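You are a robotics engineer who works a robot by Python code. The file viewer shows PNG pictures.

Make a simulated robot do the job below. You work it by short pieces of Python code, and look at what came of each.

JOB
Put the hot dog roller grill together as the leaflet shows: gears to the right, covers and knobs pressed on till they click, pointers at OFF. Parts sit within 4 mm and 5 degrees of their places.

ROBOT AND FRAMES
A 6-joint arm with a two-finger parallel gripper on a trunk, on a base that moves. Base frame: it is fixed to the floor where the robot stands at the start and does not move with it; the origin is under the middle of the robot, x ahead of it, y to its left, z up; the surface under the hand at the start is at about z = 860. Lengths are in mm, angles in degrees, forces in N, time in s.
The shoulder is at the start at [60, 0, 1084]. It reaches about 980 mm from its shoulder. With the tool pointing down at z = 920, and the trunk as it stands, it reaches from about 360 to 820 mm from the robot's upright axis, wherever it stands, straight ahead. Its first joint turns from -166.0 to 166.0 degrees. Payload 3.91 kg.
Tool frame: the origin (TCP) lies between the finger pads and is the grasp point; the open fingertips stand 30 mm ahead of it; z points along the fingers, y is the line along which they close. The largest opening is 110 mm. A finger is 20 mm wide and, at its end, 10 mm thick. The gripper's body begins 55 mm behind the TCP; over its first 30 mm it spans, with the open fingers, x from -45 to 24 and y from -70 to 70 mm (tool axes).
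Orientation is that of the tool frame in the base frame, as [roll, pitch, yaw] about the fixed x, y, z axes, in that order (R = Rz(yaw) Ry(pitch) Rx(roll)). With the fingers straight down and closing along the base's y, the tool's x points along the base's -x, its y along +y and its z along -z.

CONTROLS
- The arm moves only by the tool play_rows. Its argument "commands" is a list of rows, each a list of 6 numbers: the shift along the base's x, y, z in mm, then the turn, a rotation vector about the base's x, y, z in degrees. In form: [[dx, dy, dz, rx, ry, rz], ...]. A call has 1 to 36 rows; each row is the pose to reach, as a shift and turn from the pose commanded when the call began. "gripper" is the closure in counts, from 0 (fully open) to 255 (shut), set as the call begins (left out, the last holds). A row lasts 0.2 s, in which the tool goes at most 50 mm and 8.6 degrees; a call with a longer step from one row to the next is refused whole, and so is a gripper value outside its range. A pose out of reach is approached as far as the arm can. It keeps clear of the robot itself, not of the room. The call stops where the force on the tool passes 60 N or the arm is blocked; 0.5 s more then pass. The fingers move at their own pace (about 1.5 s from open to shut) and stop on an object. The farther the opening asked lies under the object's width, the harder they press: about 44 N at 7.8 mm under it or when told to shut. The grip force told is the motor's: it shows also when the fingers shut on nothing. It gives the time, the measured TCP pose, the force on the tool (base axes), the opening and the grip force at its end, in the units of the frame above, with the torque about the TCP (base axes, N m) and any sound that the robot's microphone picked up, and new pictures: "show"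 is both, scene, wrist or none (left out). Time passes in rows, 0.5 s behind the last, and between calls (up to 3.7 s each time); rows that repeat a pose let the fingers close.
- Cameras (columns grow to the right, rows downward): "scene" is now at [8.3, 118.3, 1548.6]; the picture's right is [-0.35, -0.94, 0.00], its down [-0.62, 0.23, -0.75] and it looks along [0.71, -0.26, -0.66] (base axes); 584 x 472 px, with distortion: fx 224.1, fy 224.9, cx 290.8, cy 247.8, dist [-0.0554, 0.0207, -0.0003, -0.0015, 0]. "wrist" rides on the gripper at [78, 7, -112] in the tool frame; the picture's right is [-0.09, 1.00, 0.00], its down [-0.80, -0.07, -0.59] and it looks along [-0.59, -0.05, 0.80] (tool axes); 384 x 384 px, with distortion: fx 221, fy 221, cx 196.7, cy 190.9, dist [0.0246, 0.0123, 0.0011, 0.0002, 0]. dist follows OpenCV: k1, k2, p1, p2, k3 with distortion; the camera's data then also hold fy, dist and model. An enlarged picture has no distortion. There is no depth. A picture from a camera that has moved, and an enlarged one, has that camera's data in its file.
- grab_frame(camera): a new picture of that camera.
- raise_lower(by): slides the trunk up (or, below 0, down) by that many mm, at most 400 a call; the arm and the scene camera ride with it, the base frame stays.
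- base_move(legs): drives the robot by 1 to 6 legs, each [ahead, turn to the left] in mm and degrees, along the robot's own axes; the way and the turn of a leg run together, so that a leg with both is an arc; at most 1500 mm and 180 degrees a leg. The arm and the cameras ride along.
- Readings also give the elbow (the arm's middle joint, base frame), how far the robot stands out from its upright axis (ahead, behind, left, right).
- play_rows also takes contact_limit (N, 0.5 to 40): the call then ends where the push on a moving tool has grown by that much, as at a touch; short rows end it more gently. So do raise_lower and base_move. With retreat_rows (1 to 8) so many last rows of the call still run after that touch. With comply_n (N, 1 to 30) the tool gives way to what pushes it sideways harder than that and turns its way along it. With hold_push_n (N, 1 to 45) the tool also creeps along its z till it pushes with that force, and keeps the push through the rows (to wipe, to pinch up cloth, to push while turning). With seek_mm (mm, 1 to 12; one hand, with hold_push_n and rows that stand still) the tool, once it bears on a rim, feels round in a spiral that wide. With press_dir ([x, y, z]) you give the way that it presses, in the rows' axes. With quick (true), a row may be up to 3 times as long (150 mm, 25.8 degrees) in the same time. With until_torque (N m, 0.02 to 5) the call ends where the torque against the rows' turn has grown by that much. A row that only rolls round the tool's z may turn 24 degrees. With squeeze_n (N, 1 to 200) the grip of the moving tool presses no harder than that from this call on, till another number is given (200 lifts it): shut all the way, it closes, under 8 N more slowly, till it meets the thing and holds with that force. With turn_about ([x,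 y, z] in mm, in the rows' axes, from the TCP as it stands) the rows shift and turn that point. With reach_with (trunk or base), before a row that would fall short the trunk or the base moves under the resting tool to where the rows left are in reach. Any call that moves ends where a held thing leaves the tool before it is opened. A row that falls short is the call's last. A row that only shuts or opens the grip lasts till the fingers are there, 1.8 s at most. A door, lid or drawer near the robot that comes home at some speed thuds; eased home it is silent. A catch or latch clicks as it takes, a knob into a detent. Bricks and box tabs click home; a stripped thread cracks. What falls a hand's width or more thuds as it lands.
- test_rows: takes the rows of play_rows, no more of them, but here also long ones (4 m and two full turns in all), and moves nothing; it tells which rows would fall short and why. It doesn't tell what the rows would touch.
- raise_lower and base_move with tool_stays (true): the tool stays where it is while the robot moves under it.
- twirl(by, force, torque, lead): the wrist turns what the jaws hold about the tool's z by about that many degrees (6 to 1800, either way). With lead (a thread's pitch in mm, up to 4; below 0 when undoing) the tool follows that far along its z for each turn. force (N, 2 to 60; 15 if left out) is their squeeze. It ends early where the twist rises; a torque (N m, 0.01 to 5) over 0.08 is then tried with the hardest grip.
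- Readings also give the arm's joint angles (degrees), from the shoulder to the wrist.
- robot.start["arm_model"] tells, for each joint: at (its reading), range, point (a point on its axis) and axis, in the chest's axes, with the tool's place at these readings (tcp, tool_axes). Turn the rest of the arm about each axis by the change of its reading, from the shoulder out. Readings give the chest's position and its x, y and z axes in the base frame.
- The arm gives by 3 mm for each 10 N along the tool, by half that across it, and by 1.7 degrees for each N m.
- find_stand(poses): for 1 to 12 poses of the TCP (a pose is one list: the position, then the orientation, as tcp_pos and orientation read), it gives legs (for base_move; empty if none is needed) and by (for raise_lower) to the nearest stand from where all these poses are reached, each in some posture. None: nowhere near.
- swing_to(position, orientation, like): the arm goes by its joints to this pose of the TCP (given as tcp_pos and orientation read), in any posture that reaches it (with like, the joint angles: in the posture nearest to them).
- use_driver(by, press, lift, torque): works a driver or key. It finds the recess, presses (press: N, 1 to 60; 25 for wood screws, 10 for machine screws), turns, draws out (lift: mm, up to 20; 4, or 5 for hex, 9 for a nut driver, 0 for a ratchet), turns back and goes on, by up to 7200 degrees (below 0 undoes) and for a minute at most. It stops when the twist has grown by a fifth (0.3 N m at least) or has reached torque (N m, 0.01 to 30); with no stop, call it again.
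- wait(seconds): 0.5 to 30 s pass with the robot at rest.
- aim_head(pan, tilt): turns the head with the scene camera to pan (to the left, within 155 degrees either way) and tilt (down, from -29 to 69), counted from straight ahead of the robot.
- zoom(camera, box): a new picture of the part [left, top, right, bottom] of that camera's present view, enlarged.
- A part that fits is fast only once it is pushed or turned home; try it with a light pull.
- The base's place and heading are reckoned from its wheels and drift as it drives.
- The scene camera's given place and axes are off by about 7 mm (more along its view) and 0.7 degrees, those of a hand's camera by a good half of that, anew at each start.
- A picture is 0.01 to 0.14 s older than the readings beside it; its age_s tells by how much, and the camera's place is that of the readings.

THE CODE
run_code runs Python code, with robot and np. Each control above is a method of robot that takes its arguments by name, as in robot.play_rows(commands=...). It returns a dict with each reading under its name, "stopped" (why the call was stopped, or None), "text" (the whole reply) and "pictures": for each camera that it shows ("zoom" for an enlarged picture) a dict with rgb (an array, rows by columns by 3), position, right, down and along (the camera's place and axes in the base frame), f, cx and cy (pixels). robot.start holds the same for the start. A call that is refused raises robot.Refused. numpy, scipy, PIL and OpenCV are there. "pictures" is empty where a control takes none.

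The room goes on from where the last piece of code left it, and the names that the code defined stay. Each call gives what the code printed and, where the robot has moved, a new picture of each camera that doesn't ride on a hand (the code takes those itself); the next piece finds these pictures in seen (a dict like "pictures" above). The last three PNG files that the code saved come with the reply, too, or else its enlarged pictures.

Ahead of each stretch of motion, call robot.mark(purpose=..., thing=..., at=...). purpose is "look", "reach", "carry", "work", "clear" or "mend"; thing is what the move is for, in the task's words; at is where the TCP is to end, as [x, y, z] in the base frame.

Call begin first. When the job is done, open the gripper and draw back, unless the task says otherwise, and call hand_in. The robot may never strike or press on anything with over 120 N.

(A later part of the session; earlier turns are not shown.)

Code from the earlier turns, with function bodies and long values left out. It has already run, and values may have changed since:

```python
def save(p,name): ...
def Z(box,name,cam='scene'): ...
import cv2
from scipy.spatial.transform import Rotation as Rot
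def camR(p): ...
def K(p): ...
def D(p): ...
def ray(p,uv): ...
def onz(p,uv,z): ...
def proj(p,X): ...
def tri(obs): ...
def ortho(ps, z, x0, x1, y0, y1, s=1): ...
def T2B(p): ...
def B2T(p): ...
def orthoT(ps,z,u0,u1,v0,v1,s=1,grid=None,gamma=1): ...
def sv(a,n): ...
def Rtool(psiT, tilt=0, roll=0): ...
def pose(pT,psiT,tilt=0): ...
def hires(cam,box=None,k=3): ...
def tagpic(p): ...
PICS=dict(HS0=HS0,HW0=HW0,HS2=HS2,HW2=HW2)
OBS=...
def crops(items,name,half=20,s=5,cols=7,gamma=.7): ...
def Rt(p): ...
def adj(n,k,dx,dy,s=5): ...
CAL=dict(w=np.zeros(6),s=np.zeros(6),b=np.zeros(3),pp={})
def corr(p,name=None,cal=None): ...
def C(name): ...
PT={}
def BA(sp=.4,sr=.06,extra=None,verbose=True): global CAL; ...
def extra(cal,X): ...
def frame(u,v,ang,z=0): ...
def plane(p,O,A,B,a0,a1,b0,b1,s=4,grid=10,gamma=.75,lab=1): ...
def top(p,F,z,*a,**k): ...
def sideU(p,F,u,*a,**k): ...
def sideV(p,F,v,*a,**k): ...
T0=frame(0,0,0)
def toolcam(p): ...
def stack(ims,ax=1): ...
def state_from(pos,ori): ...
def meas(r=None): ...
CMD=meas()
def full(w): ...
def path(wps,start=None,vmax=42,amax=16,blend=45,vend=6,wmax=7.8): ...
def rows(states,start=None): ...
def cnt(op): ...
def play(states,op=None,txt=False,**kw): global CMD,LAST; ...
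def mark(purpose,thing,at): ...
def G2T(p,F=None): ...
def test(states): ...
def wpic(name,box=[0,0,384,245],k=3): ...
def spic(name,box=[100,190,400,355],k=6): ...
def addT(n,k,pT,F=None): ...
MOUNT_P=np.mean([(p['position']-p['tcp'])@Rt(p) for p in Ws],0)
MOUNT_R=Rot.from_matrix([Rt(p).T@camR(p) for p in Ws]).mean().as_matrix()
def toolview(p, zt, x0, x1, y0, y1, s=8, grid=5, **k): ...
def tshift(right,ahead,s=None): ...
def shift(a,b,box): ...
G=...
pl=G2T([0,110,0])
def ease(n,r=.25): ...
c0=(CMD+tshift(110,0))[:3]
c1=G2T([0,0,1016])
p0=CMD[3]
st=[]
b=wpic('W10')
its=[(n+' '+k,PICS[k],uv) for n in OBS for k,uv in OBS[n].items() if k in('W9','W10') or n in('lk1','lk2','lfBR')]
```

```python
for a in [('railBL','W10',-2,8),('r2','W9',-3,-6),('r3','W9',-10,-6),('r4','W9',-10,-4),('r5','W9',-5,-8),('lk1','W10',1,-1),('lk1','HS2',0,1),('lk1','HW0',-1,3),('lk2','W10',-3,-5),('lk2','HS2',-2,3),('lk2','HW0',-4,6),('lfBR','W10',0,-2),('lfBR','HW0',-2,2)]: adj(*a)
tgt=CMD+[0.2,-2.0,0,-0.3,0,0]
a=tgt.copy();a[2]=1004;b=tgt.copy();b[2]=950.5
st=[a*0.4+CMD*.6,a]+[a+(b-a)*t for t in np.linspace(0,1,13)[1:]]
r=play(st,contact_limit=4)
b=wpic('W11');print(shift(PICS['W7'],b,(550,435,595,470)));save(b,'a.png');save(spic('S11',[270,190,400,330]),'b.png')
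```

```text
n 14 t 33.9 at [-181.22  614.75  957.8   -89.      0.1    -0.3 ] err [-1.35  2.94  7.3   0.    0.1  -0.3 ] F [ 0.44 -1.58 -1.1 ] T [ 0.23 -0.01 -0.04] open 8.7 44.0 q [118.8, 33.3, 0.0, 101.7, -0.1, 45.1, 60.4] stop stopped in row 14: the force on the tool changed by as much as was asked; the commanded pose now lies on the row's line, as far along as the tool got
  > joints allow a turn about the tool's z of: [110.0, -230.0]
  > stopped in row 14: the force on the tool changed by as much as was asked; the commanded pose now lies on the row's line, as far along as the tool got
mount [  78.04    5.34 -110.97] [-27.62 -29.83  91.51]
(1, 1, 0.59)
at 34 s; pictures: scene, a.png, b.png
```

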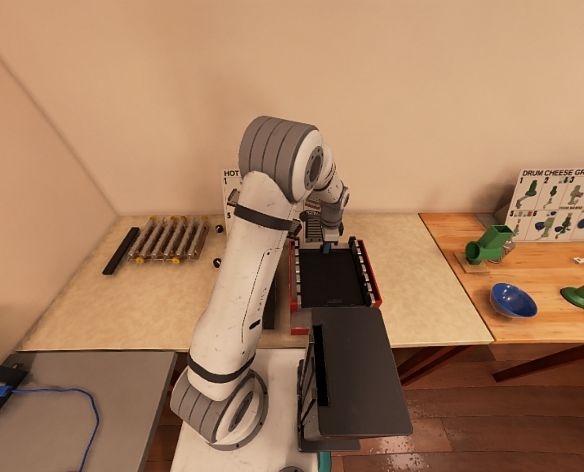

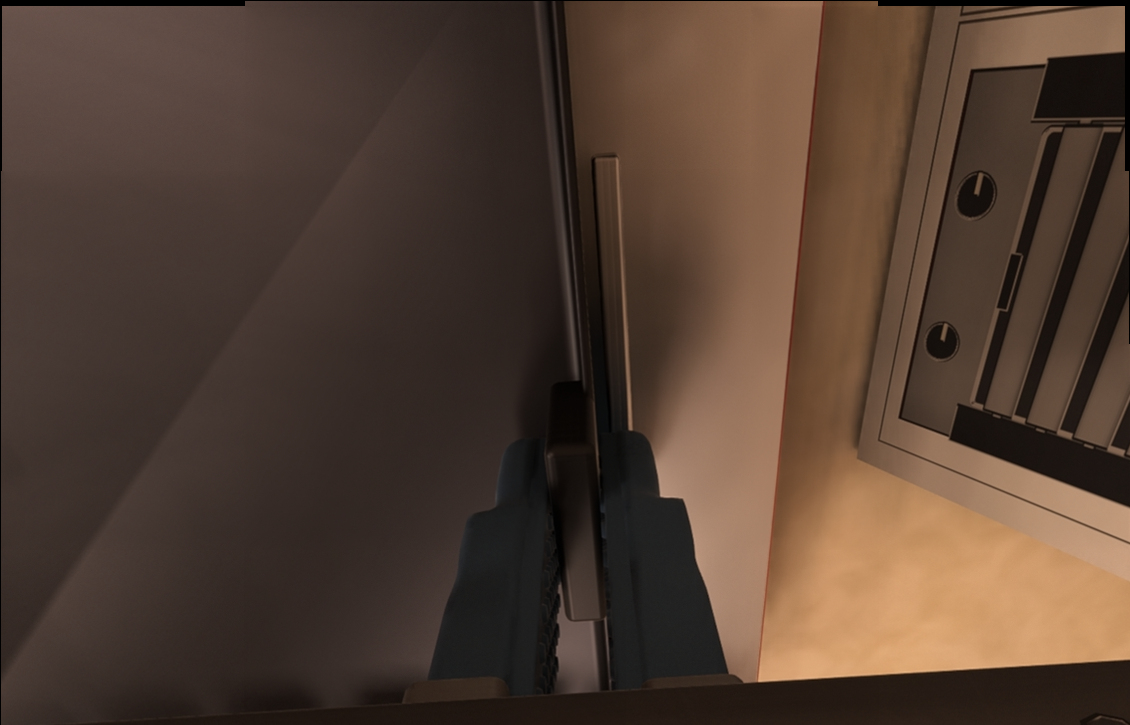

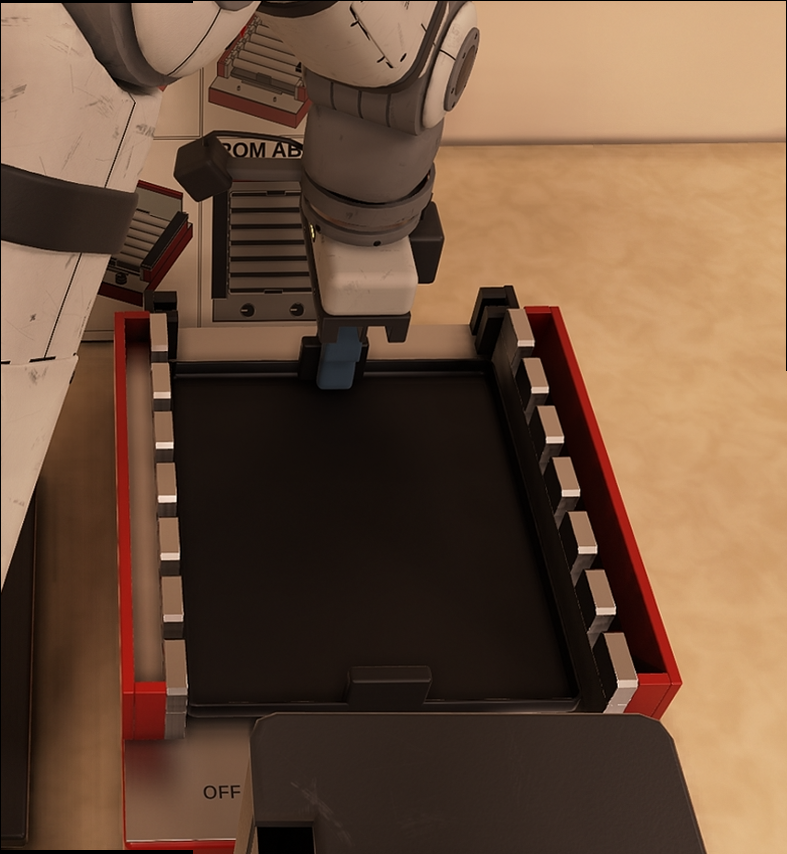

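```python
CMD=np.r_[tgt[:2],meas()[2],tgt[3:]]
OBS['railBL']['W11']=(606,156);OBS['lk1']['W11']=(977.5,194.5);OBS['lk2']['W11']=(943,340);OBS['lfBR']['W11']=(857.5,459)
crops([(n,PICS['W11'],OBS[n]['W11']) for n in ('railBL','lk1','lk2','lfBR')],'a.png',cols=4)
def remount():
    global MOUNT_P,MOUNT_R
    Ws=[p for p in PICS.values() if p['cam']=='wrist']
    MOUNT_P=np.mean([(p['position']-p['tcp'])@Rt(p) for p in Ws],0);MOUNT_R=Rot.from_matrix([Rt(p).T@camR(p) for p in Ws]).mean().as_matrix();print(MOUNT_P)
remount();BA(sp=.6,sr=.12,extra=extra);print(extra(CAL,None))
for k,p in PICS.items():
    if 'cmd' in p:
        R=camR(p)@MOUNT_R.T;t=p['position']-R@MOUNT_P
        print(k,'cam-derived',state_from(t,Rot.from_matrix(R).as_euler('xyz',degrees=True))-p['cmd'],'reading',state_from(p['tcp'],p['ori'])-p['cmd'])
sv(stack([top(C('W10'),G,917.5,-80,40,100,165,s=7,gamma=.7,grid=5,lab=2),top(C('W11'),G,917.5,-80,40,100,165,s=7,gamma=.7,grid=5,lab=2)],0),'b.png')
sv(top(C('S11'),G,934,-125,125,-135,135,s=3.4,gamma=.6,lab=2),'c.png')
```

```text
[  78.36    6.93 -111.17]
w [-0.53 -0.79 14.93  0.22  0.08 -0.05] [0.56 0.52 1.03 0.13 0.14 0.12]
s [-5.45  1.28 -7.27 -0.01  0.11 -0.23] [2.41 2.37 1.64 0.21 0.22 0.19]
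b [-0.02 -3.86  0.63] [1.29 1.63 0.14] cost 27.912678855676184 124
HS0 [-0.33  0.27  0.12  0.01 -0.01 -0.01]
HS2 [ 0.21 -0.19 -0.13 -0.02  0.03  0.02]
HW0 [ 0.08 -0.08  0.15  0.03 -0.05 -0.  ]
HW2 [-0.38 -0.21 -0.24 -0.07  0.08 -0.02]
W10 [-0.04 -0.1  -0.05 -0.01  0.    0.01]
W11 [ 0.14  0.1   0.02  0.02 -0.02  0.02]
W3 [-0.48  0.07  0.06 -0.02  0.03 -0.01]
W4 [ 0.47  0.39 -0.04  0.03 -0.03  0.03]
W5 [0.06 0.24 0.06 0.04 0.02 0.05]
W9 [ 0.16 -0.43  0.04 -0.07 -0.04 -0.03]
LBL [-313.99  625.11  965.7 ] [0.97 0.79 1.6 ] {'HS0': 0.4, 'HS2': 0.2, 'HW0': 0.4}
LFL [-308.03  375.85  966.7 ] [1.18 1.02 2.25] {'HS0': 0.3, 'HS2': 0.3}
RBR [-48.81 631.02 966.56] [1.04 1.08 1.99] {'HS2': 0.5, 'HW0': 0.4}
RFR [-42.78 382.53 966.64] [0.86 0.97 1.67] {'HS2': 0.1, 'HW0': 0.1}
deckFL [-306.43  324.73  916.91] [0.78 0.71 1.58] {'HS0': 0.9, 'HS2': 0.2, 'HW0': 0.5}
railBL [-240.78  622.26  923.58] [0.59 0.62 1.54] {'HS0': 1.5, 'HS2': 0.8, 'HW0': 1.0, 'W10': 0.1, 'W11': 0.2}
railBR [-121.63  624.51  924.72] [0.95 0.94 1.89] {'HS0': 0.8, 'HS2': 0.7, 'HW0': 0.9}
railFL [-234.91  382.33  923.74] [0.82 0.75 1.65] {'HS0': 0.8, 'HW0': 0.6}
railFR [-116.31  385.11  923.38] [0.81 0.85 1.7 ] {'HS0': 0.2, 'HW0': 0.1}
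O1 [-265.66  348.62  918.79] [0.74 0.71 1.55] {'HS0': 0.4, 'HS2': 0.5, 'HW0': 0.4}
O2 [-155.8   351.39  918.69] [0.77 0.85 1.64] {'HS0': 0.1, 'HW0': 0.0}
shaftL [-229.95  349.74  929.36] [0.8  0.8  1.62] {'HS0': 0.7, 'HW0': 0.6}
shaftR [-120.    352.25  929.75] [0.78 0.89 1.64] {'HS0': 0.2, 'HW0': 0.2}
gBot [-452.66  338.79  865.38] [1.01 0.64 1.84] {'HS0': 1.2, 'HS2': 0.3, 'HW0': 1.1}
gN [-453.01  339.47  978.97] [1.64 0.82 2.41] {'HS0': 0.2, 'HS2': 0.1}
gF [-501.14  544.6   980.4 ] [2.37 1.29 2.66] {'HS0': 0.2, 'HS2': 0.1}
lfTL [-570.94  839.26 1123.76] [4.79 3.05 2.96] {'HS0': 0.9, 'HS2': 0.8}
lfBL [-566.26  688.49  866.05] [1.64 1.25 2.16] {'HS0': 0.1, 'HS2': 0.3, 'W5': 0.2}
r1 [-692.73  587.05  889.83] [0.93 0.71 1.56] {'HS0': 0.4, 'HS2': 0.8, 'HW2': 1.0, 'W5': 0.2}
r2 [-739.09  587.82  889.53] [0.8  0.75 1.4 ] {'HS0': 0.6, 'HS2': 0.5, 'HW2': 1.6, 'W9': 0.8}
r3 [-786.78  587.08  889.66] [0.9  0.8  1.51] {'HS0': 0.6, 'HS2': 0.3, 'HW2': 1.2, 'W9': 0.9}
r4 [-833.53  586.61  890.  ] [1.05 0.85 1.76] {'HS0': 0.2, 'HW2': 0.2, 'W9': 0.1}
r5 [-879.38  586.87  889.66] [1.36 0.92 2.04] {'HS0': 0.3, 'HW2': 0.6, 'W9': 0.5}
r6 [-925.36  585.35  892.96] [1.94 1.14 2.23] {'HS0': 0.9, 'HW2': 0.6}
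rackNR [-670.07  617.17  867.21] [0.95 0.75 1.62] {'HS0': 0.2, 'HS2': 0.1, 'HW2': 0.1, 'W5': 0.3}
rackFR [-670.89  805.99  867.5 ] [1.64 1.27 2.12] {'HS0': 0.4, 'HS2': 0.3, 'HW2': 0.1}
trFR [-594.36  529.65  874.  ] [0.66 0.66 1.39] {'HS0': 0.8, 'HS2': 0.8, 'W3': 0.6, 'HW2': 1.0}
trFL [-822.52  524.41  872.83] [1.18 0.89 1.88] {'HS0': 0.1, 'HW2': 0.1}
trNL [-817.23  327.89  873.99] [1.02 0.95 1.66] {'HS0': 0.6, 'HW2': 0.5}
k2in [-620.57  785.13  882.25] [1.38 1.18 1.91] {'HS0': 0.0, 'HS2': 0.1, 'HW2': 0.0}
tabR [-596.21  432.55  893.51] [0.7  0.68 1.59] {'HS0': 0.5, 'HS2': 0.7, 'W3': 0.8, 'W4': 0.6}
tabL [-816.4   425.93  894.03] [1.   0.88 1.7 ] {'HS0': 0.2, 'HW2': 0.2}
k1in [-586.03  596.76  882.37] [1.45 0.99 2.09] {'W5': 0.1, 'HS2': 0.2, 'HS0': 0.1}
k1out [-573.94  586.07  882.65] [1.32 0.95 2.01] {'W5': 0.1, 'HS2': 0.2, 'HS0': 0.1}
c1NR [-356.99  342.38  878.2 ] [0.65 0.76 1.41] {'W5': 0.1, 'HS2': 1.0, 'HS0': 1.0}
c1FR [-362.8   590.24  878.14] [0.77 0.92 1.61] {'W5': 0.0, 'HS2': 0.2, 'HS0': 0.1}
c1FL [-394.27  589.03  878.64] [0.79 0.92 1.63] {'W5': 0.4, 'HS2': 0.4, 'HS0': 0.5}
lk1 [-224.    709.27  881.01] [0.72 1.04 1.96] {'W10': 0.1, 'HS2': 0.6, 'HW0': 0.2, 'W11': 0.4}
lk2 [-190.27  709.98  881.08] [0.7  1.05 1.82] {'W10': 0.1, 'HS2': 0.3, 'HW0': 0.6, 'W11': 0.2}
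lfBR [-147.45  701.17  864.04] [0.78 1.02 1.78] {'W10': 0.2, 'HW0': 0.2, 'W11': 0.2}
[-0.86  0.2  -0.98  0.22  0.16 -0.15  0.46  0.39 -0.96  0.4   0.4   0.01  0.02  0.21]
W3 cam-derived [-0.68  1.52 -0.63 -0.12 -0.1   0.17] reading [-0.22  0.77  0.6   0.   -0.2   0.2 ]
W4 cam-derived [ 0.77  1.66 -0.89 -0.06  0.07  0.11] reading [-0.07  1.68 -1.2   0.   -0.2   0.2 ]
W5 cam-derived [ 0.03 -0.24  0.67  0.06  0.09  0.07] reading [0. 0. 0. 0. 0. 0.]
W6 cam-derived [-0.28  1.04  1.22 -0.01 -0.09 -0.07] reading [-0.85  1.77 -0.5   0.   -0.1   0.  ]
W7 cam-derived [-0.94  1.84  0.78 -0.01 -0.03 -0.01] reading [-0.68  1.77  0.6   0.   -0.1   0.  ]
W8 cam-derived [-0.8   2.68  0.8  -0.    0.03 -0.18] reading [ 0.66  0.38  0.9   0.    0.1  -0.2 ]
W9 cam-derived [-0.72  0.42 -1.09  0.11 -0.08  0.07] reading [-0.85  1.47 -0.3   0.1   0.    0.1 ]
W10 cam-derived [-0.86  1.68  0.4   0.2  -0.03 -0.16] reading [-0.23  2.    0.2   0.3   0.1  -0.2 ]
W11 cam-derived [-0.   -1.09 -0.46  0.11 -0.18  0.18] reading [0. 0. 0. 0. 0. 0.]
at 34 s; pictures: a.png, b.png, c.png
```

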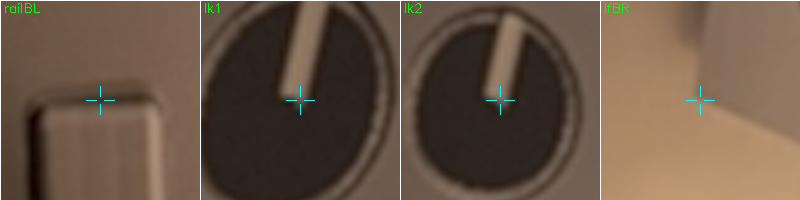

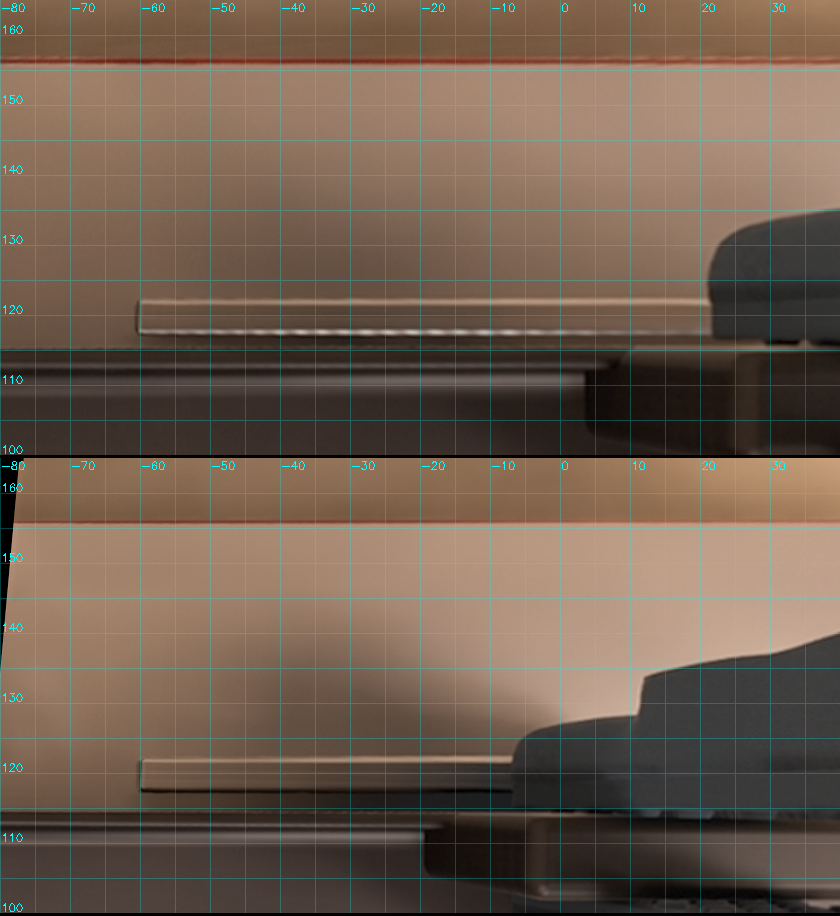

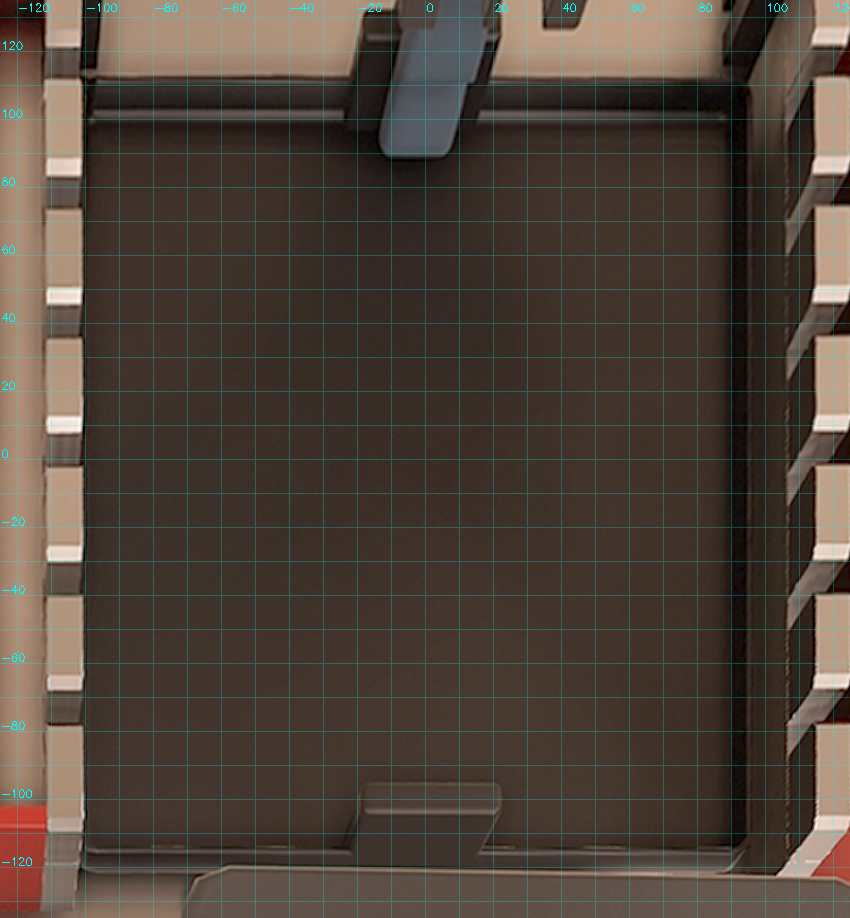

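```python
OFF=np.array([-0.5,1.55,0.1,0,0,0])
CMD[:2]+=OFF[:2];CMD[2]=957.6
for k,p in PICS.items():
    if 'cmd' in p and k not in('W5','W11'): p['cmd']=p['cmd']+OFF
def regrill():
    global G
    c=np.mean([PT[k] for k in('LBL','LFL','RBR','RFR')],0)
    a=PT['RBR']+PT['RFR']-PT['LBL']-PT['LFL'];b=PT['RBR']+PT['LBL']-PT['RFR']-PT['LFL']
    ang=(np.degrees(np.arctan2(a[1],a[0]))+np.degrees(np.arctan2(-b[0],b[1])))/2
    G=frame(c[0],c[1],ang);print('grill',c,ang);return ang
GA=regrill()
t=CMD+[0.8,-0.3,-2.8,0.2,0,0]
r=play([CMD*.5+t*.5,t])
```

```text
grill [-178.4   503.63  966.4 ] 1.37018009371212
n 2 t 34.4 at [-180.11  612.91  958.3   -89.     -0.     -0.1 ] err [-0.54 -0.15  3.5  -0.2  -0.   -0.1 ] F [-1.94  0.58  5.5 ] T [ 0.15  0.02 -0.02] open 8.7 44.0 q [119.0, 33.3, 0.0, 101.8, 0.0, 44.9, 60.1] stop None
  > joints allow a turn about the tool's z of: [110.0, -230.0]
at 34 s; pictures: scene
```

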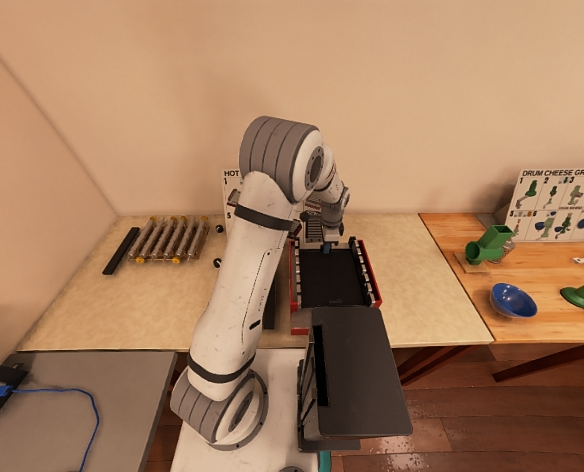

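```python
sv(stack([top(C(k),T0,889.7,-950,-670,575,635,s=5,grid=5,lab=2) for k in ('HW2','W9','S10b')],0),'a.png')
sv(stack([top(C(k),T0,889.7,-950,-670,790,850,s=5,grid=5,lab=2) for k in ('HW2','S10b')],0),'b.png')
```

```text
at 34 s; pictures: a.png, b.png
```

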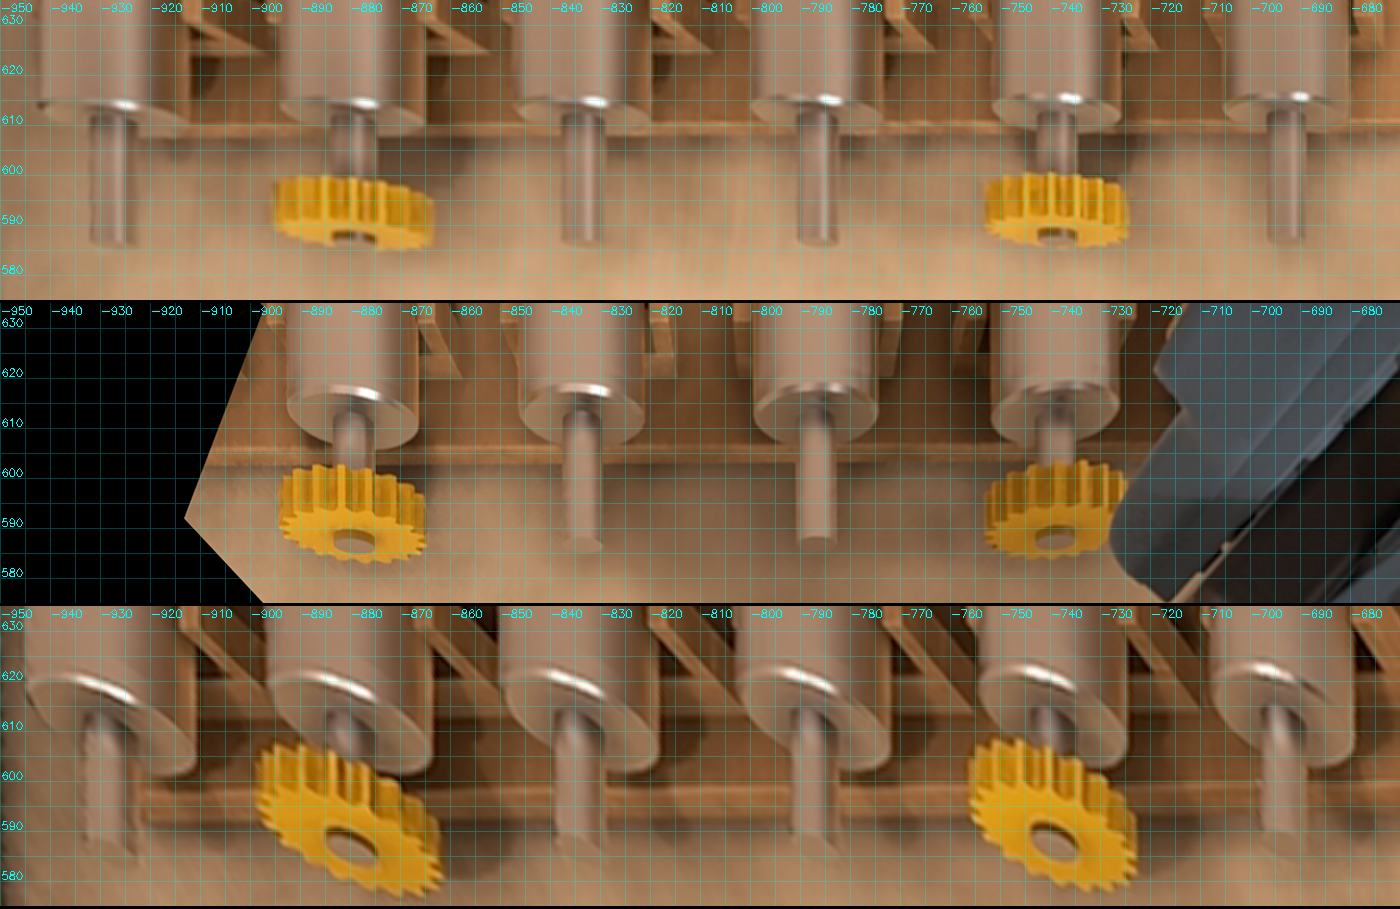

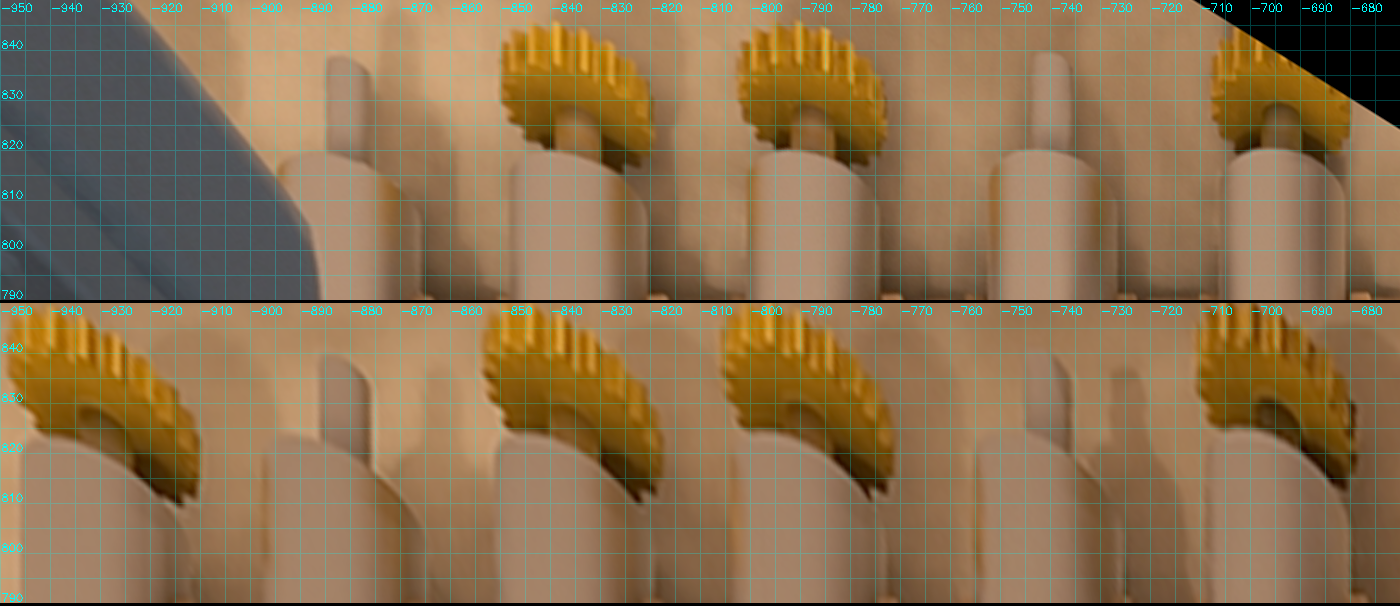

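```python
RU=[-693.4,-739.4,-787.2,-834.1,-880.0,-928.0];RV=[712.1,712.1,711.9,711.7,711.6,711.3];RG=[1,-1,1,1,-1,1]
def rgrasp(i,off):
    s=np.array([RU[i],RV[i],913.7,0.25,0,0]);return s+tshift(0,off*RG[i],s)
mark('clear','drip tray',CMD+[0,0,85,0,0,0])
r=play([CMD+[0,0,3,0,0,0],CMD+[0,0,4.5,0,0,0]],op=36)
a=wpic('W12');print(shift(PICS['W11'],a,(550,435,595,470)))
g=rgrasp(0,35)
mark('reach','roller',g)
r=play(path([[CMD[0],CMD[1],1045,CMD[3]],[-560,660,1045,-25],[g[0],g[1],1015,g[3]],g],blend=[45,100,55]))
b=wpic('W13');sv(stack([a['rgb'],b['rgb']],0),'a.png');spic('S13',[270,200,400,330])
sv(stack([top(C('S13'),G,930.5,-125,125,-135,135,s=3.2,gamma=.6,lab=2),toolview(b,24,-50,50,-80,60,s=6,lab=2)]),'b.png')
```

```text
n 2 t 35.1 at [-179.65  612.19  959.3   -89.     -0.1    -0.1 ] err [-0.08 -0.87 -0.   -0.2  -0.1  -0.1 ] F [-0.32 -1.26  0.6 ] T [-0.03  0.01 -0.01] open 35.7 0.1 q [119.0, 33.0, 0.0, 101.8, 0.0, 45.2, 60.1] stop None
  > joints allow a turn about the tool's z of: [110.0, -230.0]
mount [  78.75    7.12 -112.08] [-27.82 -30.14  91.4 ]
(3, -8, 0.58)
n 20 t 39.5 at [-693.83  747.22  913.8     0.4    -0.     -0.1 ] err [-0.27  0.12  0.1   0.15 -0.   -0.1 ] F [0.24 0.32 0.1 ] T [ 0.04 -0.03 -0.01] open 35.7 0.1 q [67.4, 51.2, 0.0, 74.7, -0.1, 54.0, 22.4] stop None
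  > joints allow a turn about the tool's z of: [150.0, -190.0]
mount [  78.2     6.35 -111.21] [-27.68 -30.06  91.5 ]
at 40 s; pictures: scene, a.png, b.png
```

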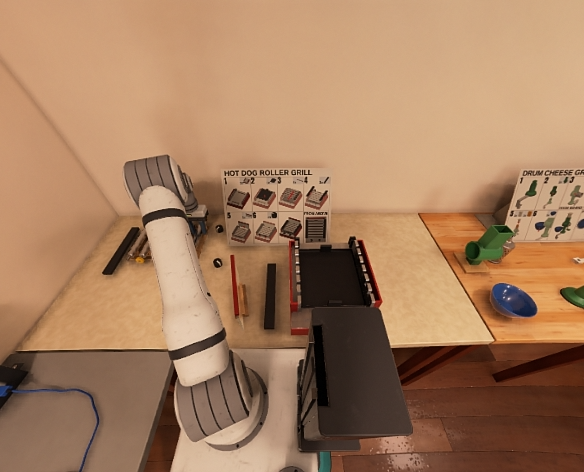

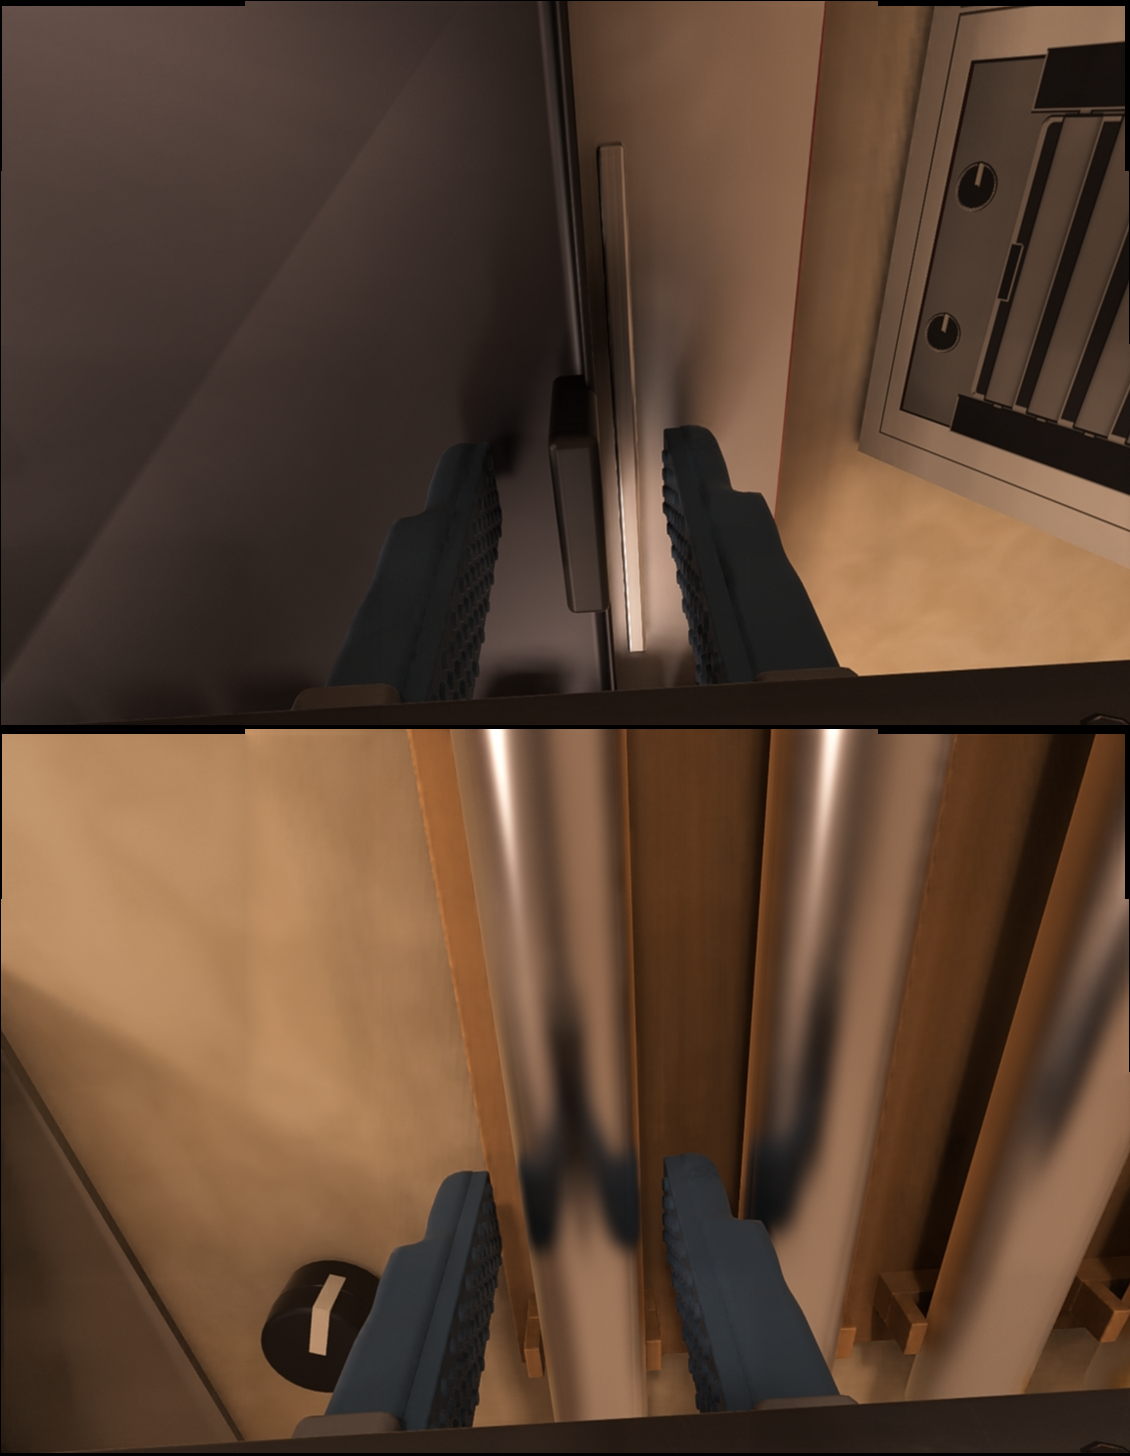

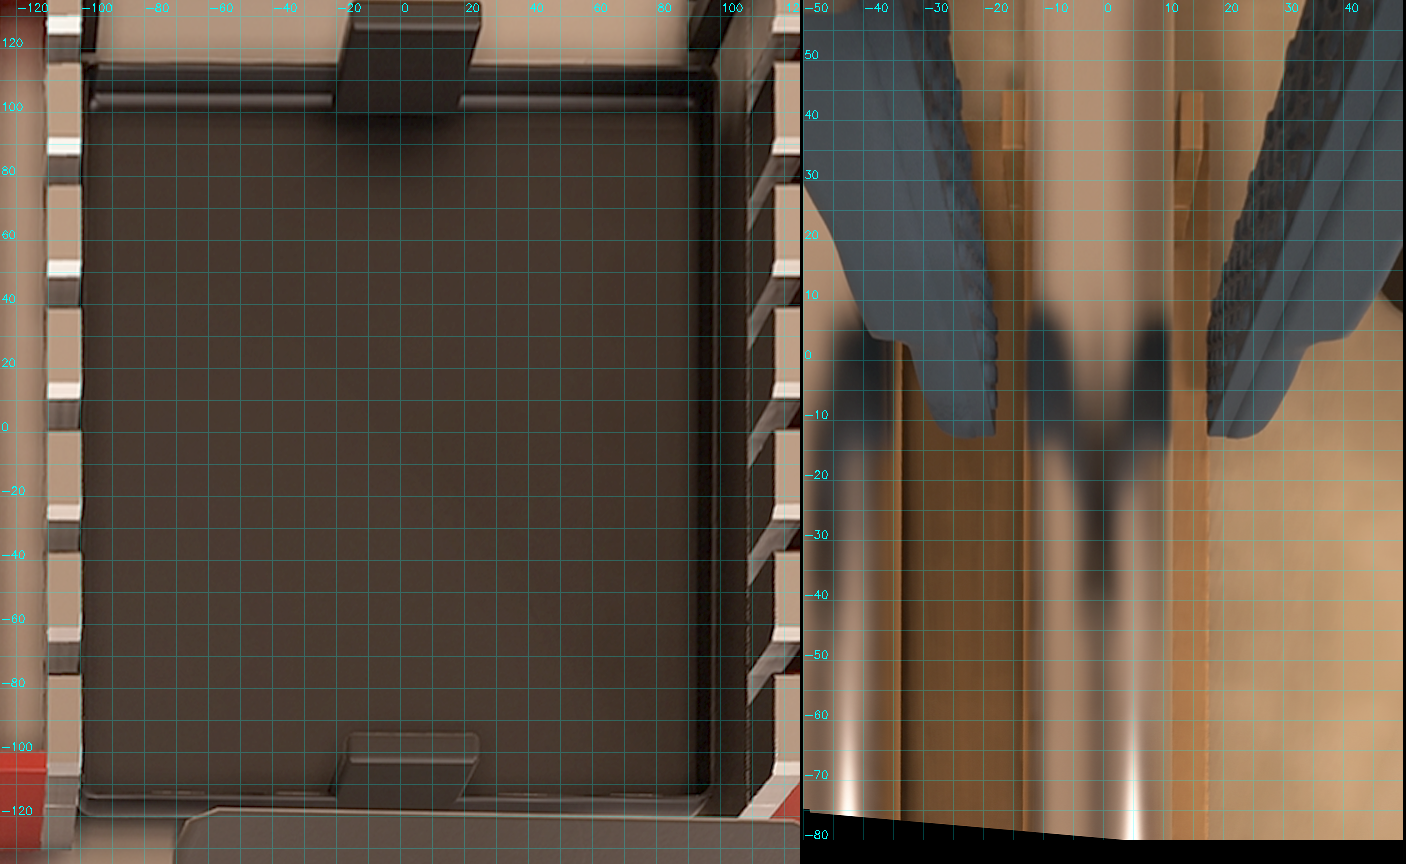

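```python
sv(stack([stack([top(C(k),G,950,-40,40,85,130,s=8,gamma=.5,grid=5,lab=2),top(C(k),G,950,-40,40,-135,-90,s=8,gamma=.5,grid=5,lab=2)]) for k in('S11','S13')]+[stack([top(C(k),G,950,-40,40,85,130,s=8,gamma=.5,grid=5,lab=2) for k in('W11','W12')])],0),'a.png')
OBS['k2in']['W13']=(318,1355-728);OBS['k2out']=dict(W13=(320.5,1310-728),HS2=(734.5,590),HS0=(875.5,354),HW2=(76,166))
OBS['railBL']['W12']=(610.5,145);OBS['railBR']['W12']=(636,652);OBS['lk1']['W12']=(978,184);OBS['lk2']['W12']=(944.5,330.5);OBS['lfBR']['W12']=(859,450)
crops([(n+k,PICS[k],uv) for n in OBS for k,uv in OBS[n].items() if k in('W12','W13') or n=='k2out'],'b.png',cols=5)
sv(toolview(PICS['W13'],24,-110,30,-75,50,s=9,lab=2),'c.png')
```

```text
at 40 s; pictures: a.png, b.png, c.png
```

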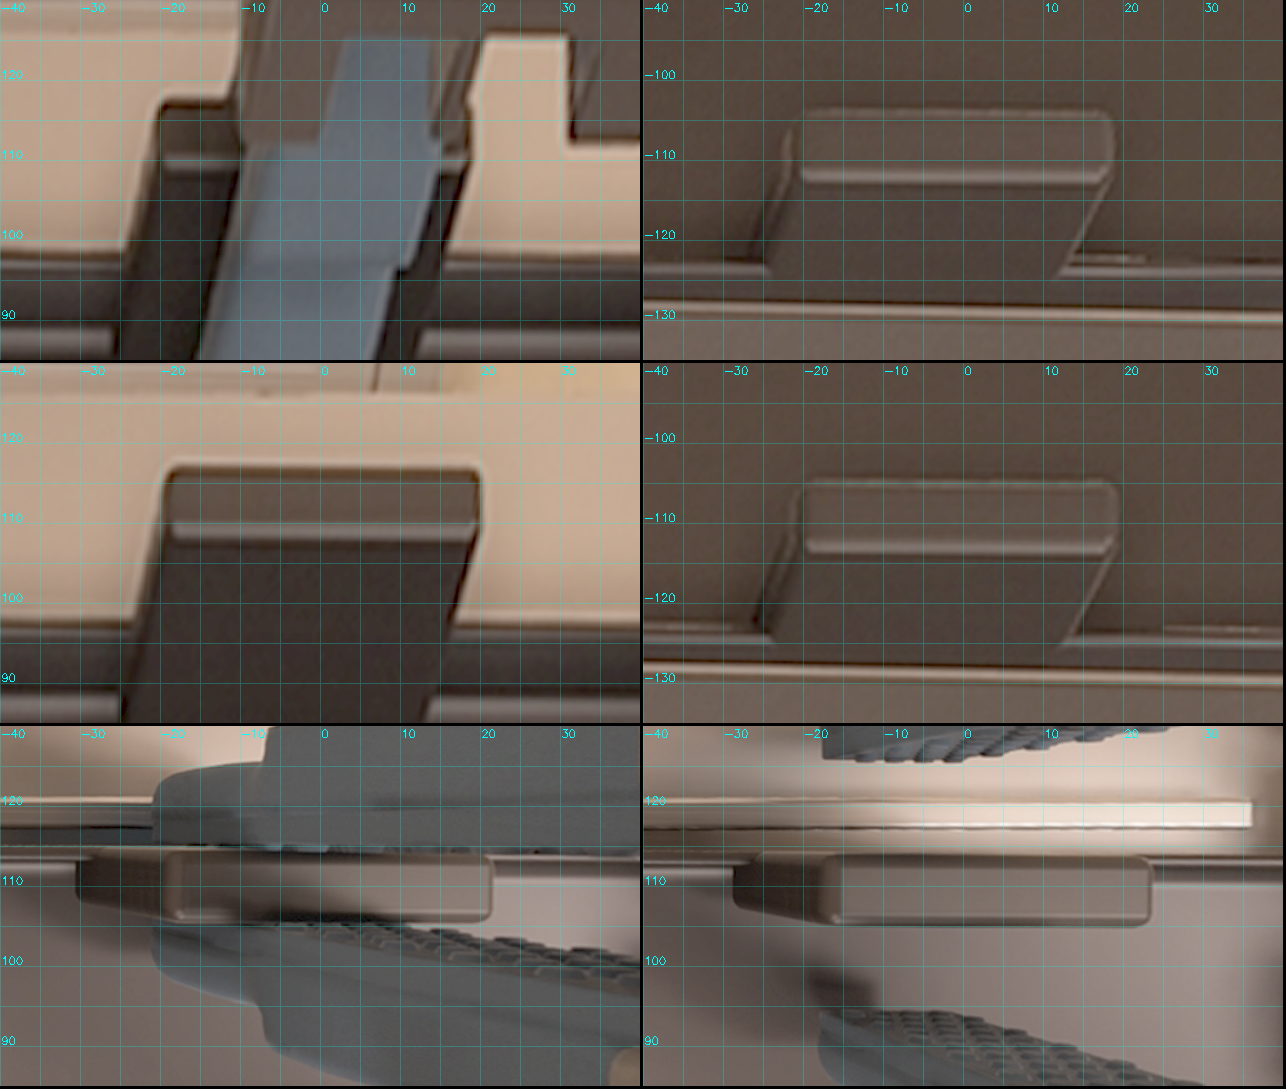

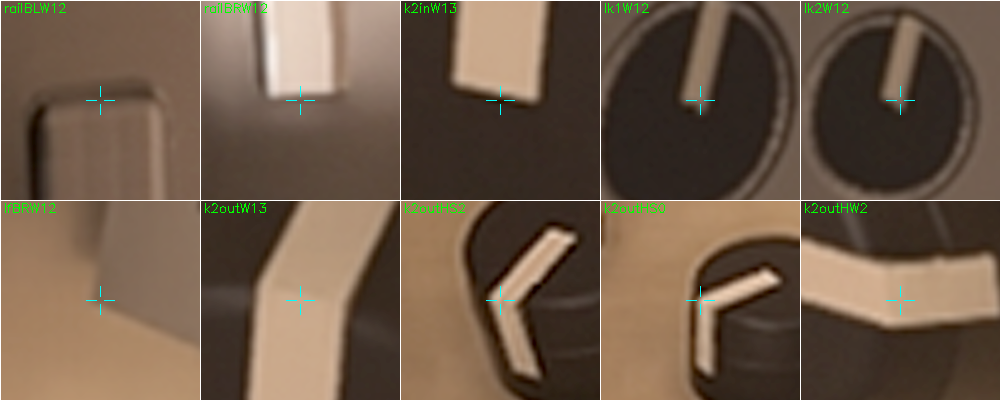

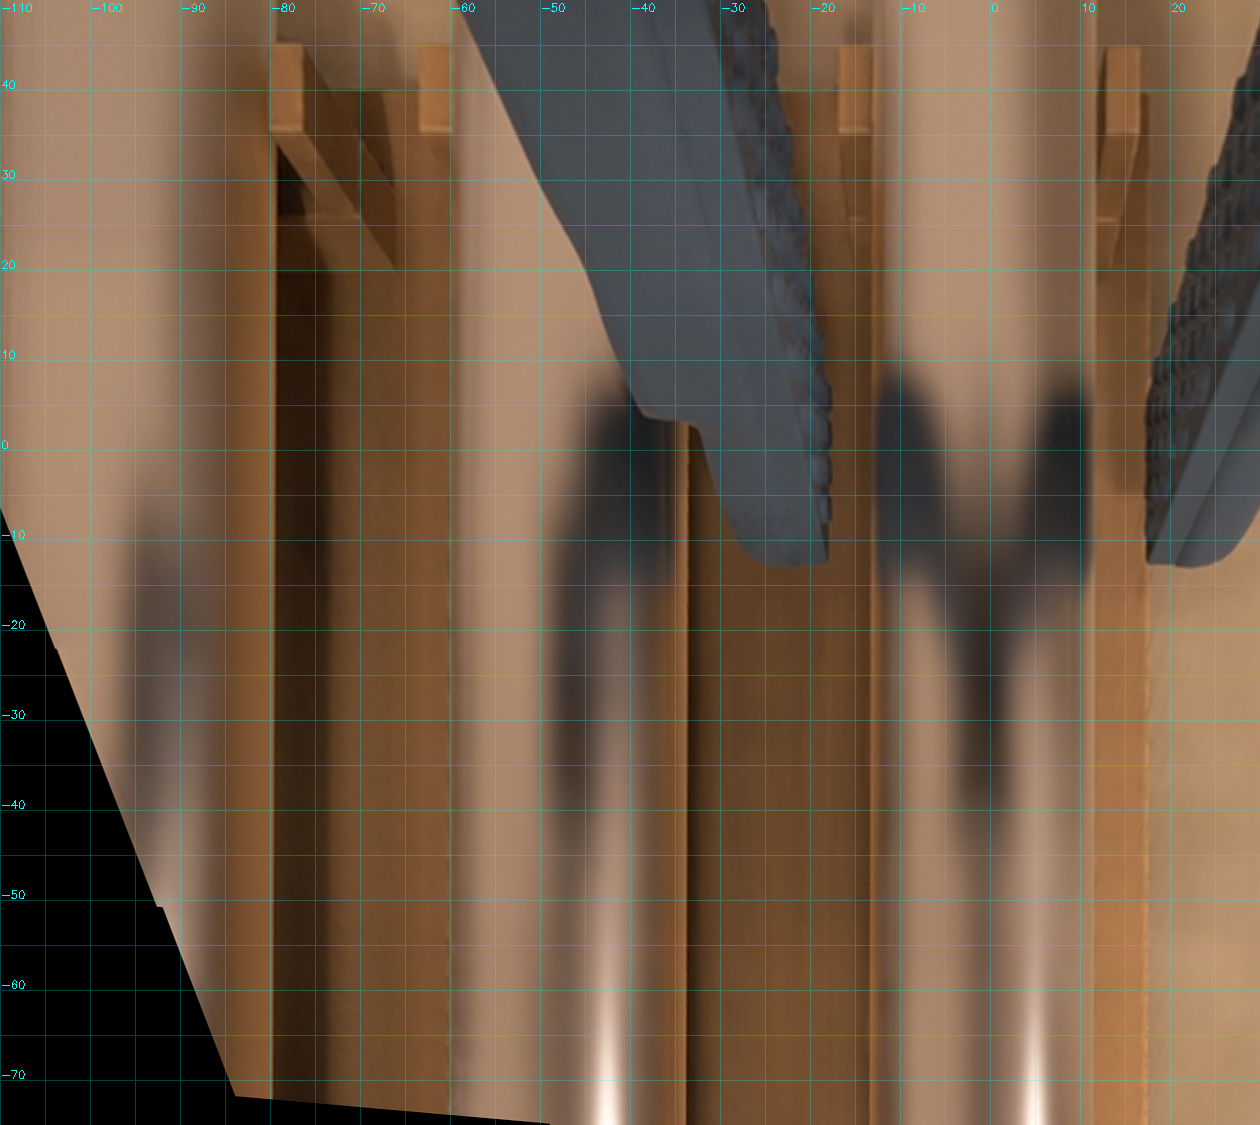

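```python
for a in [('railBL','W12',0,4),('railBR','W12',2,-5),('k2in','W13',-3,-7),('lk1','W12',-3,2),('lk2','W12',-2,3),('k2out','W13',4,-6),('k2out','HS0',3,0),('k2out','HW2',-6,-4),('lk1','W11',-4,-2),('railBL','W11',0,6)]: adj(*a)
def boxpts(x,y,z,n=(4,6,3)):
    return np.stack(np.meshgrid(*[np.linspace(a,b,k) for (a,b),k in zip((x,y,z),n)]),-1).reshape(-1,3)
BODY=np.vstack([boxpts((-45,24),(-70,70),(-85,-55),(5,10,2)),boxpts((-55,45),(-60,60),(-240,-85),(5,6,6)),boxpts((55,102),(-15,30),(-140,-90),(3,3,3))])
def fingers(op): return np.vstack([boxpts((-10,10),(s*op/2,s*(op/2+10)),(2,30),(3,2,4)) for s in(1,-1)]+[boxpts((-10,10),(s*op/2,s*(op/2+15)),(-55,2),(2,2,5)) for s in(1,-1)])
def obox(c,h,ang=0,tilt=0): return (np.array(c,float),np.array(h,float),Rot.from_euler('ZX',[ang,tilt],degrees=True).as_matrix())
OB=dict(leaflet=obox([-359,771,994],[212,151,3],1.6,59.7),guard=obox([-477,442,920],[6,107,61],13.2),
 grill=obox([-178.4,503.6,912],[134,126,55],1.37),column=obox([-208,143,1000],[75,105,170]),wall=obox([-500,950,1200],[900,55,600]),wallL=obox([-1170,600,1200],[60,600,600]))
def clear(states,held=None,op=36,skip=()):
    S=np.vstack([CMD,[full(s) for s in states]]);S=np.vstack([a+(b-a)*t for a,b in zip(S,S[1:]) for t in(.25,.5,.75,1)])
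    P=np.vstack([BODY,fingers(op)]+([held] if held is not None else []));out={}
    W=np.array([B2T(P@Rtool(*s[3:]).as_matrix().T)+s[:3] for s in S])
    for k,(c,h,R) in OB.items():
        if k in skip: continue
        q=np.abs((W-c)@R)-h;d=np.linalg.norm(np.maximum(q,0),axis=-1)+np.minimum(q.max(-1),0);out[k]=round(float(d.min()))
    print('rows',len(states),'clearance',out);return min(out.values())
def rollerpts(ahead): return boxpts((-ahead-125,-ahead+125),(-14,14),(10,38),(26,2,2))
def slotpose(i,j,off,z):
    p=G2T([off,SL[j],z]);return np.r_[p,GA-90*RG[i],0,0]
SL=[90,54,18,-18,-54,-90]
r=play([CMD],op=0);a=wpic('W14')
h=slotpose(0,0,35,1010)
mark('carry','roller',slotpose(0,0,35,974.4))
r=play(path([CMD+[0,0,30,0,0,0]],amax=8,vend=5));b=wpic('W15')
sv(stack([toolview(p,24,-35,35,-80,60,s=7,lab=2) for p in(a,b)]),'a.png')
st=path([[-680,700,1030,-3],[-560,610,1038,-30],[-260,595,1038,-82],h],vmax=28,amax=8,wmax=4.5,blend=70)
clear(st,rollerpts(-35),25)
```

```text
n 1 t 40.3 at [-694.33  746.72  914.      0.4     0.1    -0.1 ] err [-0.77 -0.38  0.3   0.15  0.1  -0.1 ] F [0.32 0.26 0.9 ] T [-0.   -0.02 -0.01] open 23.9 44.0 q [67.4, 51.1, 0.0, 74.9, -0.1, 53.9, 22.4] stop None
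  > mean force: [0.77, -0.21, -0.66]
  > joints allow a turn about the tool's z of: [150.0, -190.0]
mount [  78.45    6.43 -110.95] [-27.73 -30.05  91.51]
n 4 t 41.6 at [-692.84  747.86  943.2     0.4     0.1    -0.1 ] err [ 0.71  0.76 -0.5   0.15  0.1  -0.1 ] F [ 0.7  0.6 -1.1] T [ 0.03 -0.03  0.01] open 23.9 44.1 q [67.4, 48.9, 0.0, 74.1, -0.1, 56.9, 22.4] stop None
  > joints allow a turn about the tool's z of: [150.0, -190.0]
mount [  80.04    7.15 -112.15] [-27.58 -30.17  91.5 ]
rows 28 clearance {'leaflet': 24, 'guard': 19, 'grill': 5, 'column': 275, 'wall': 58, 'wallL': 346}
at 42 s; pictures: scene, a.png
```

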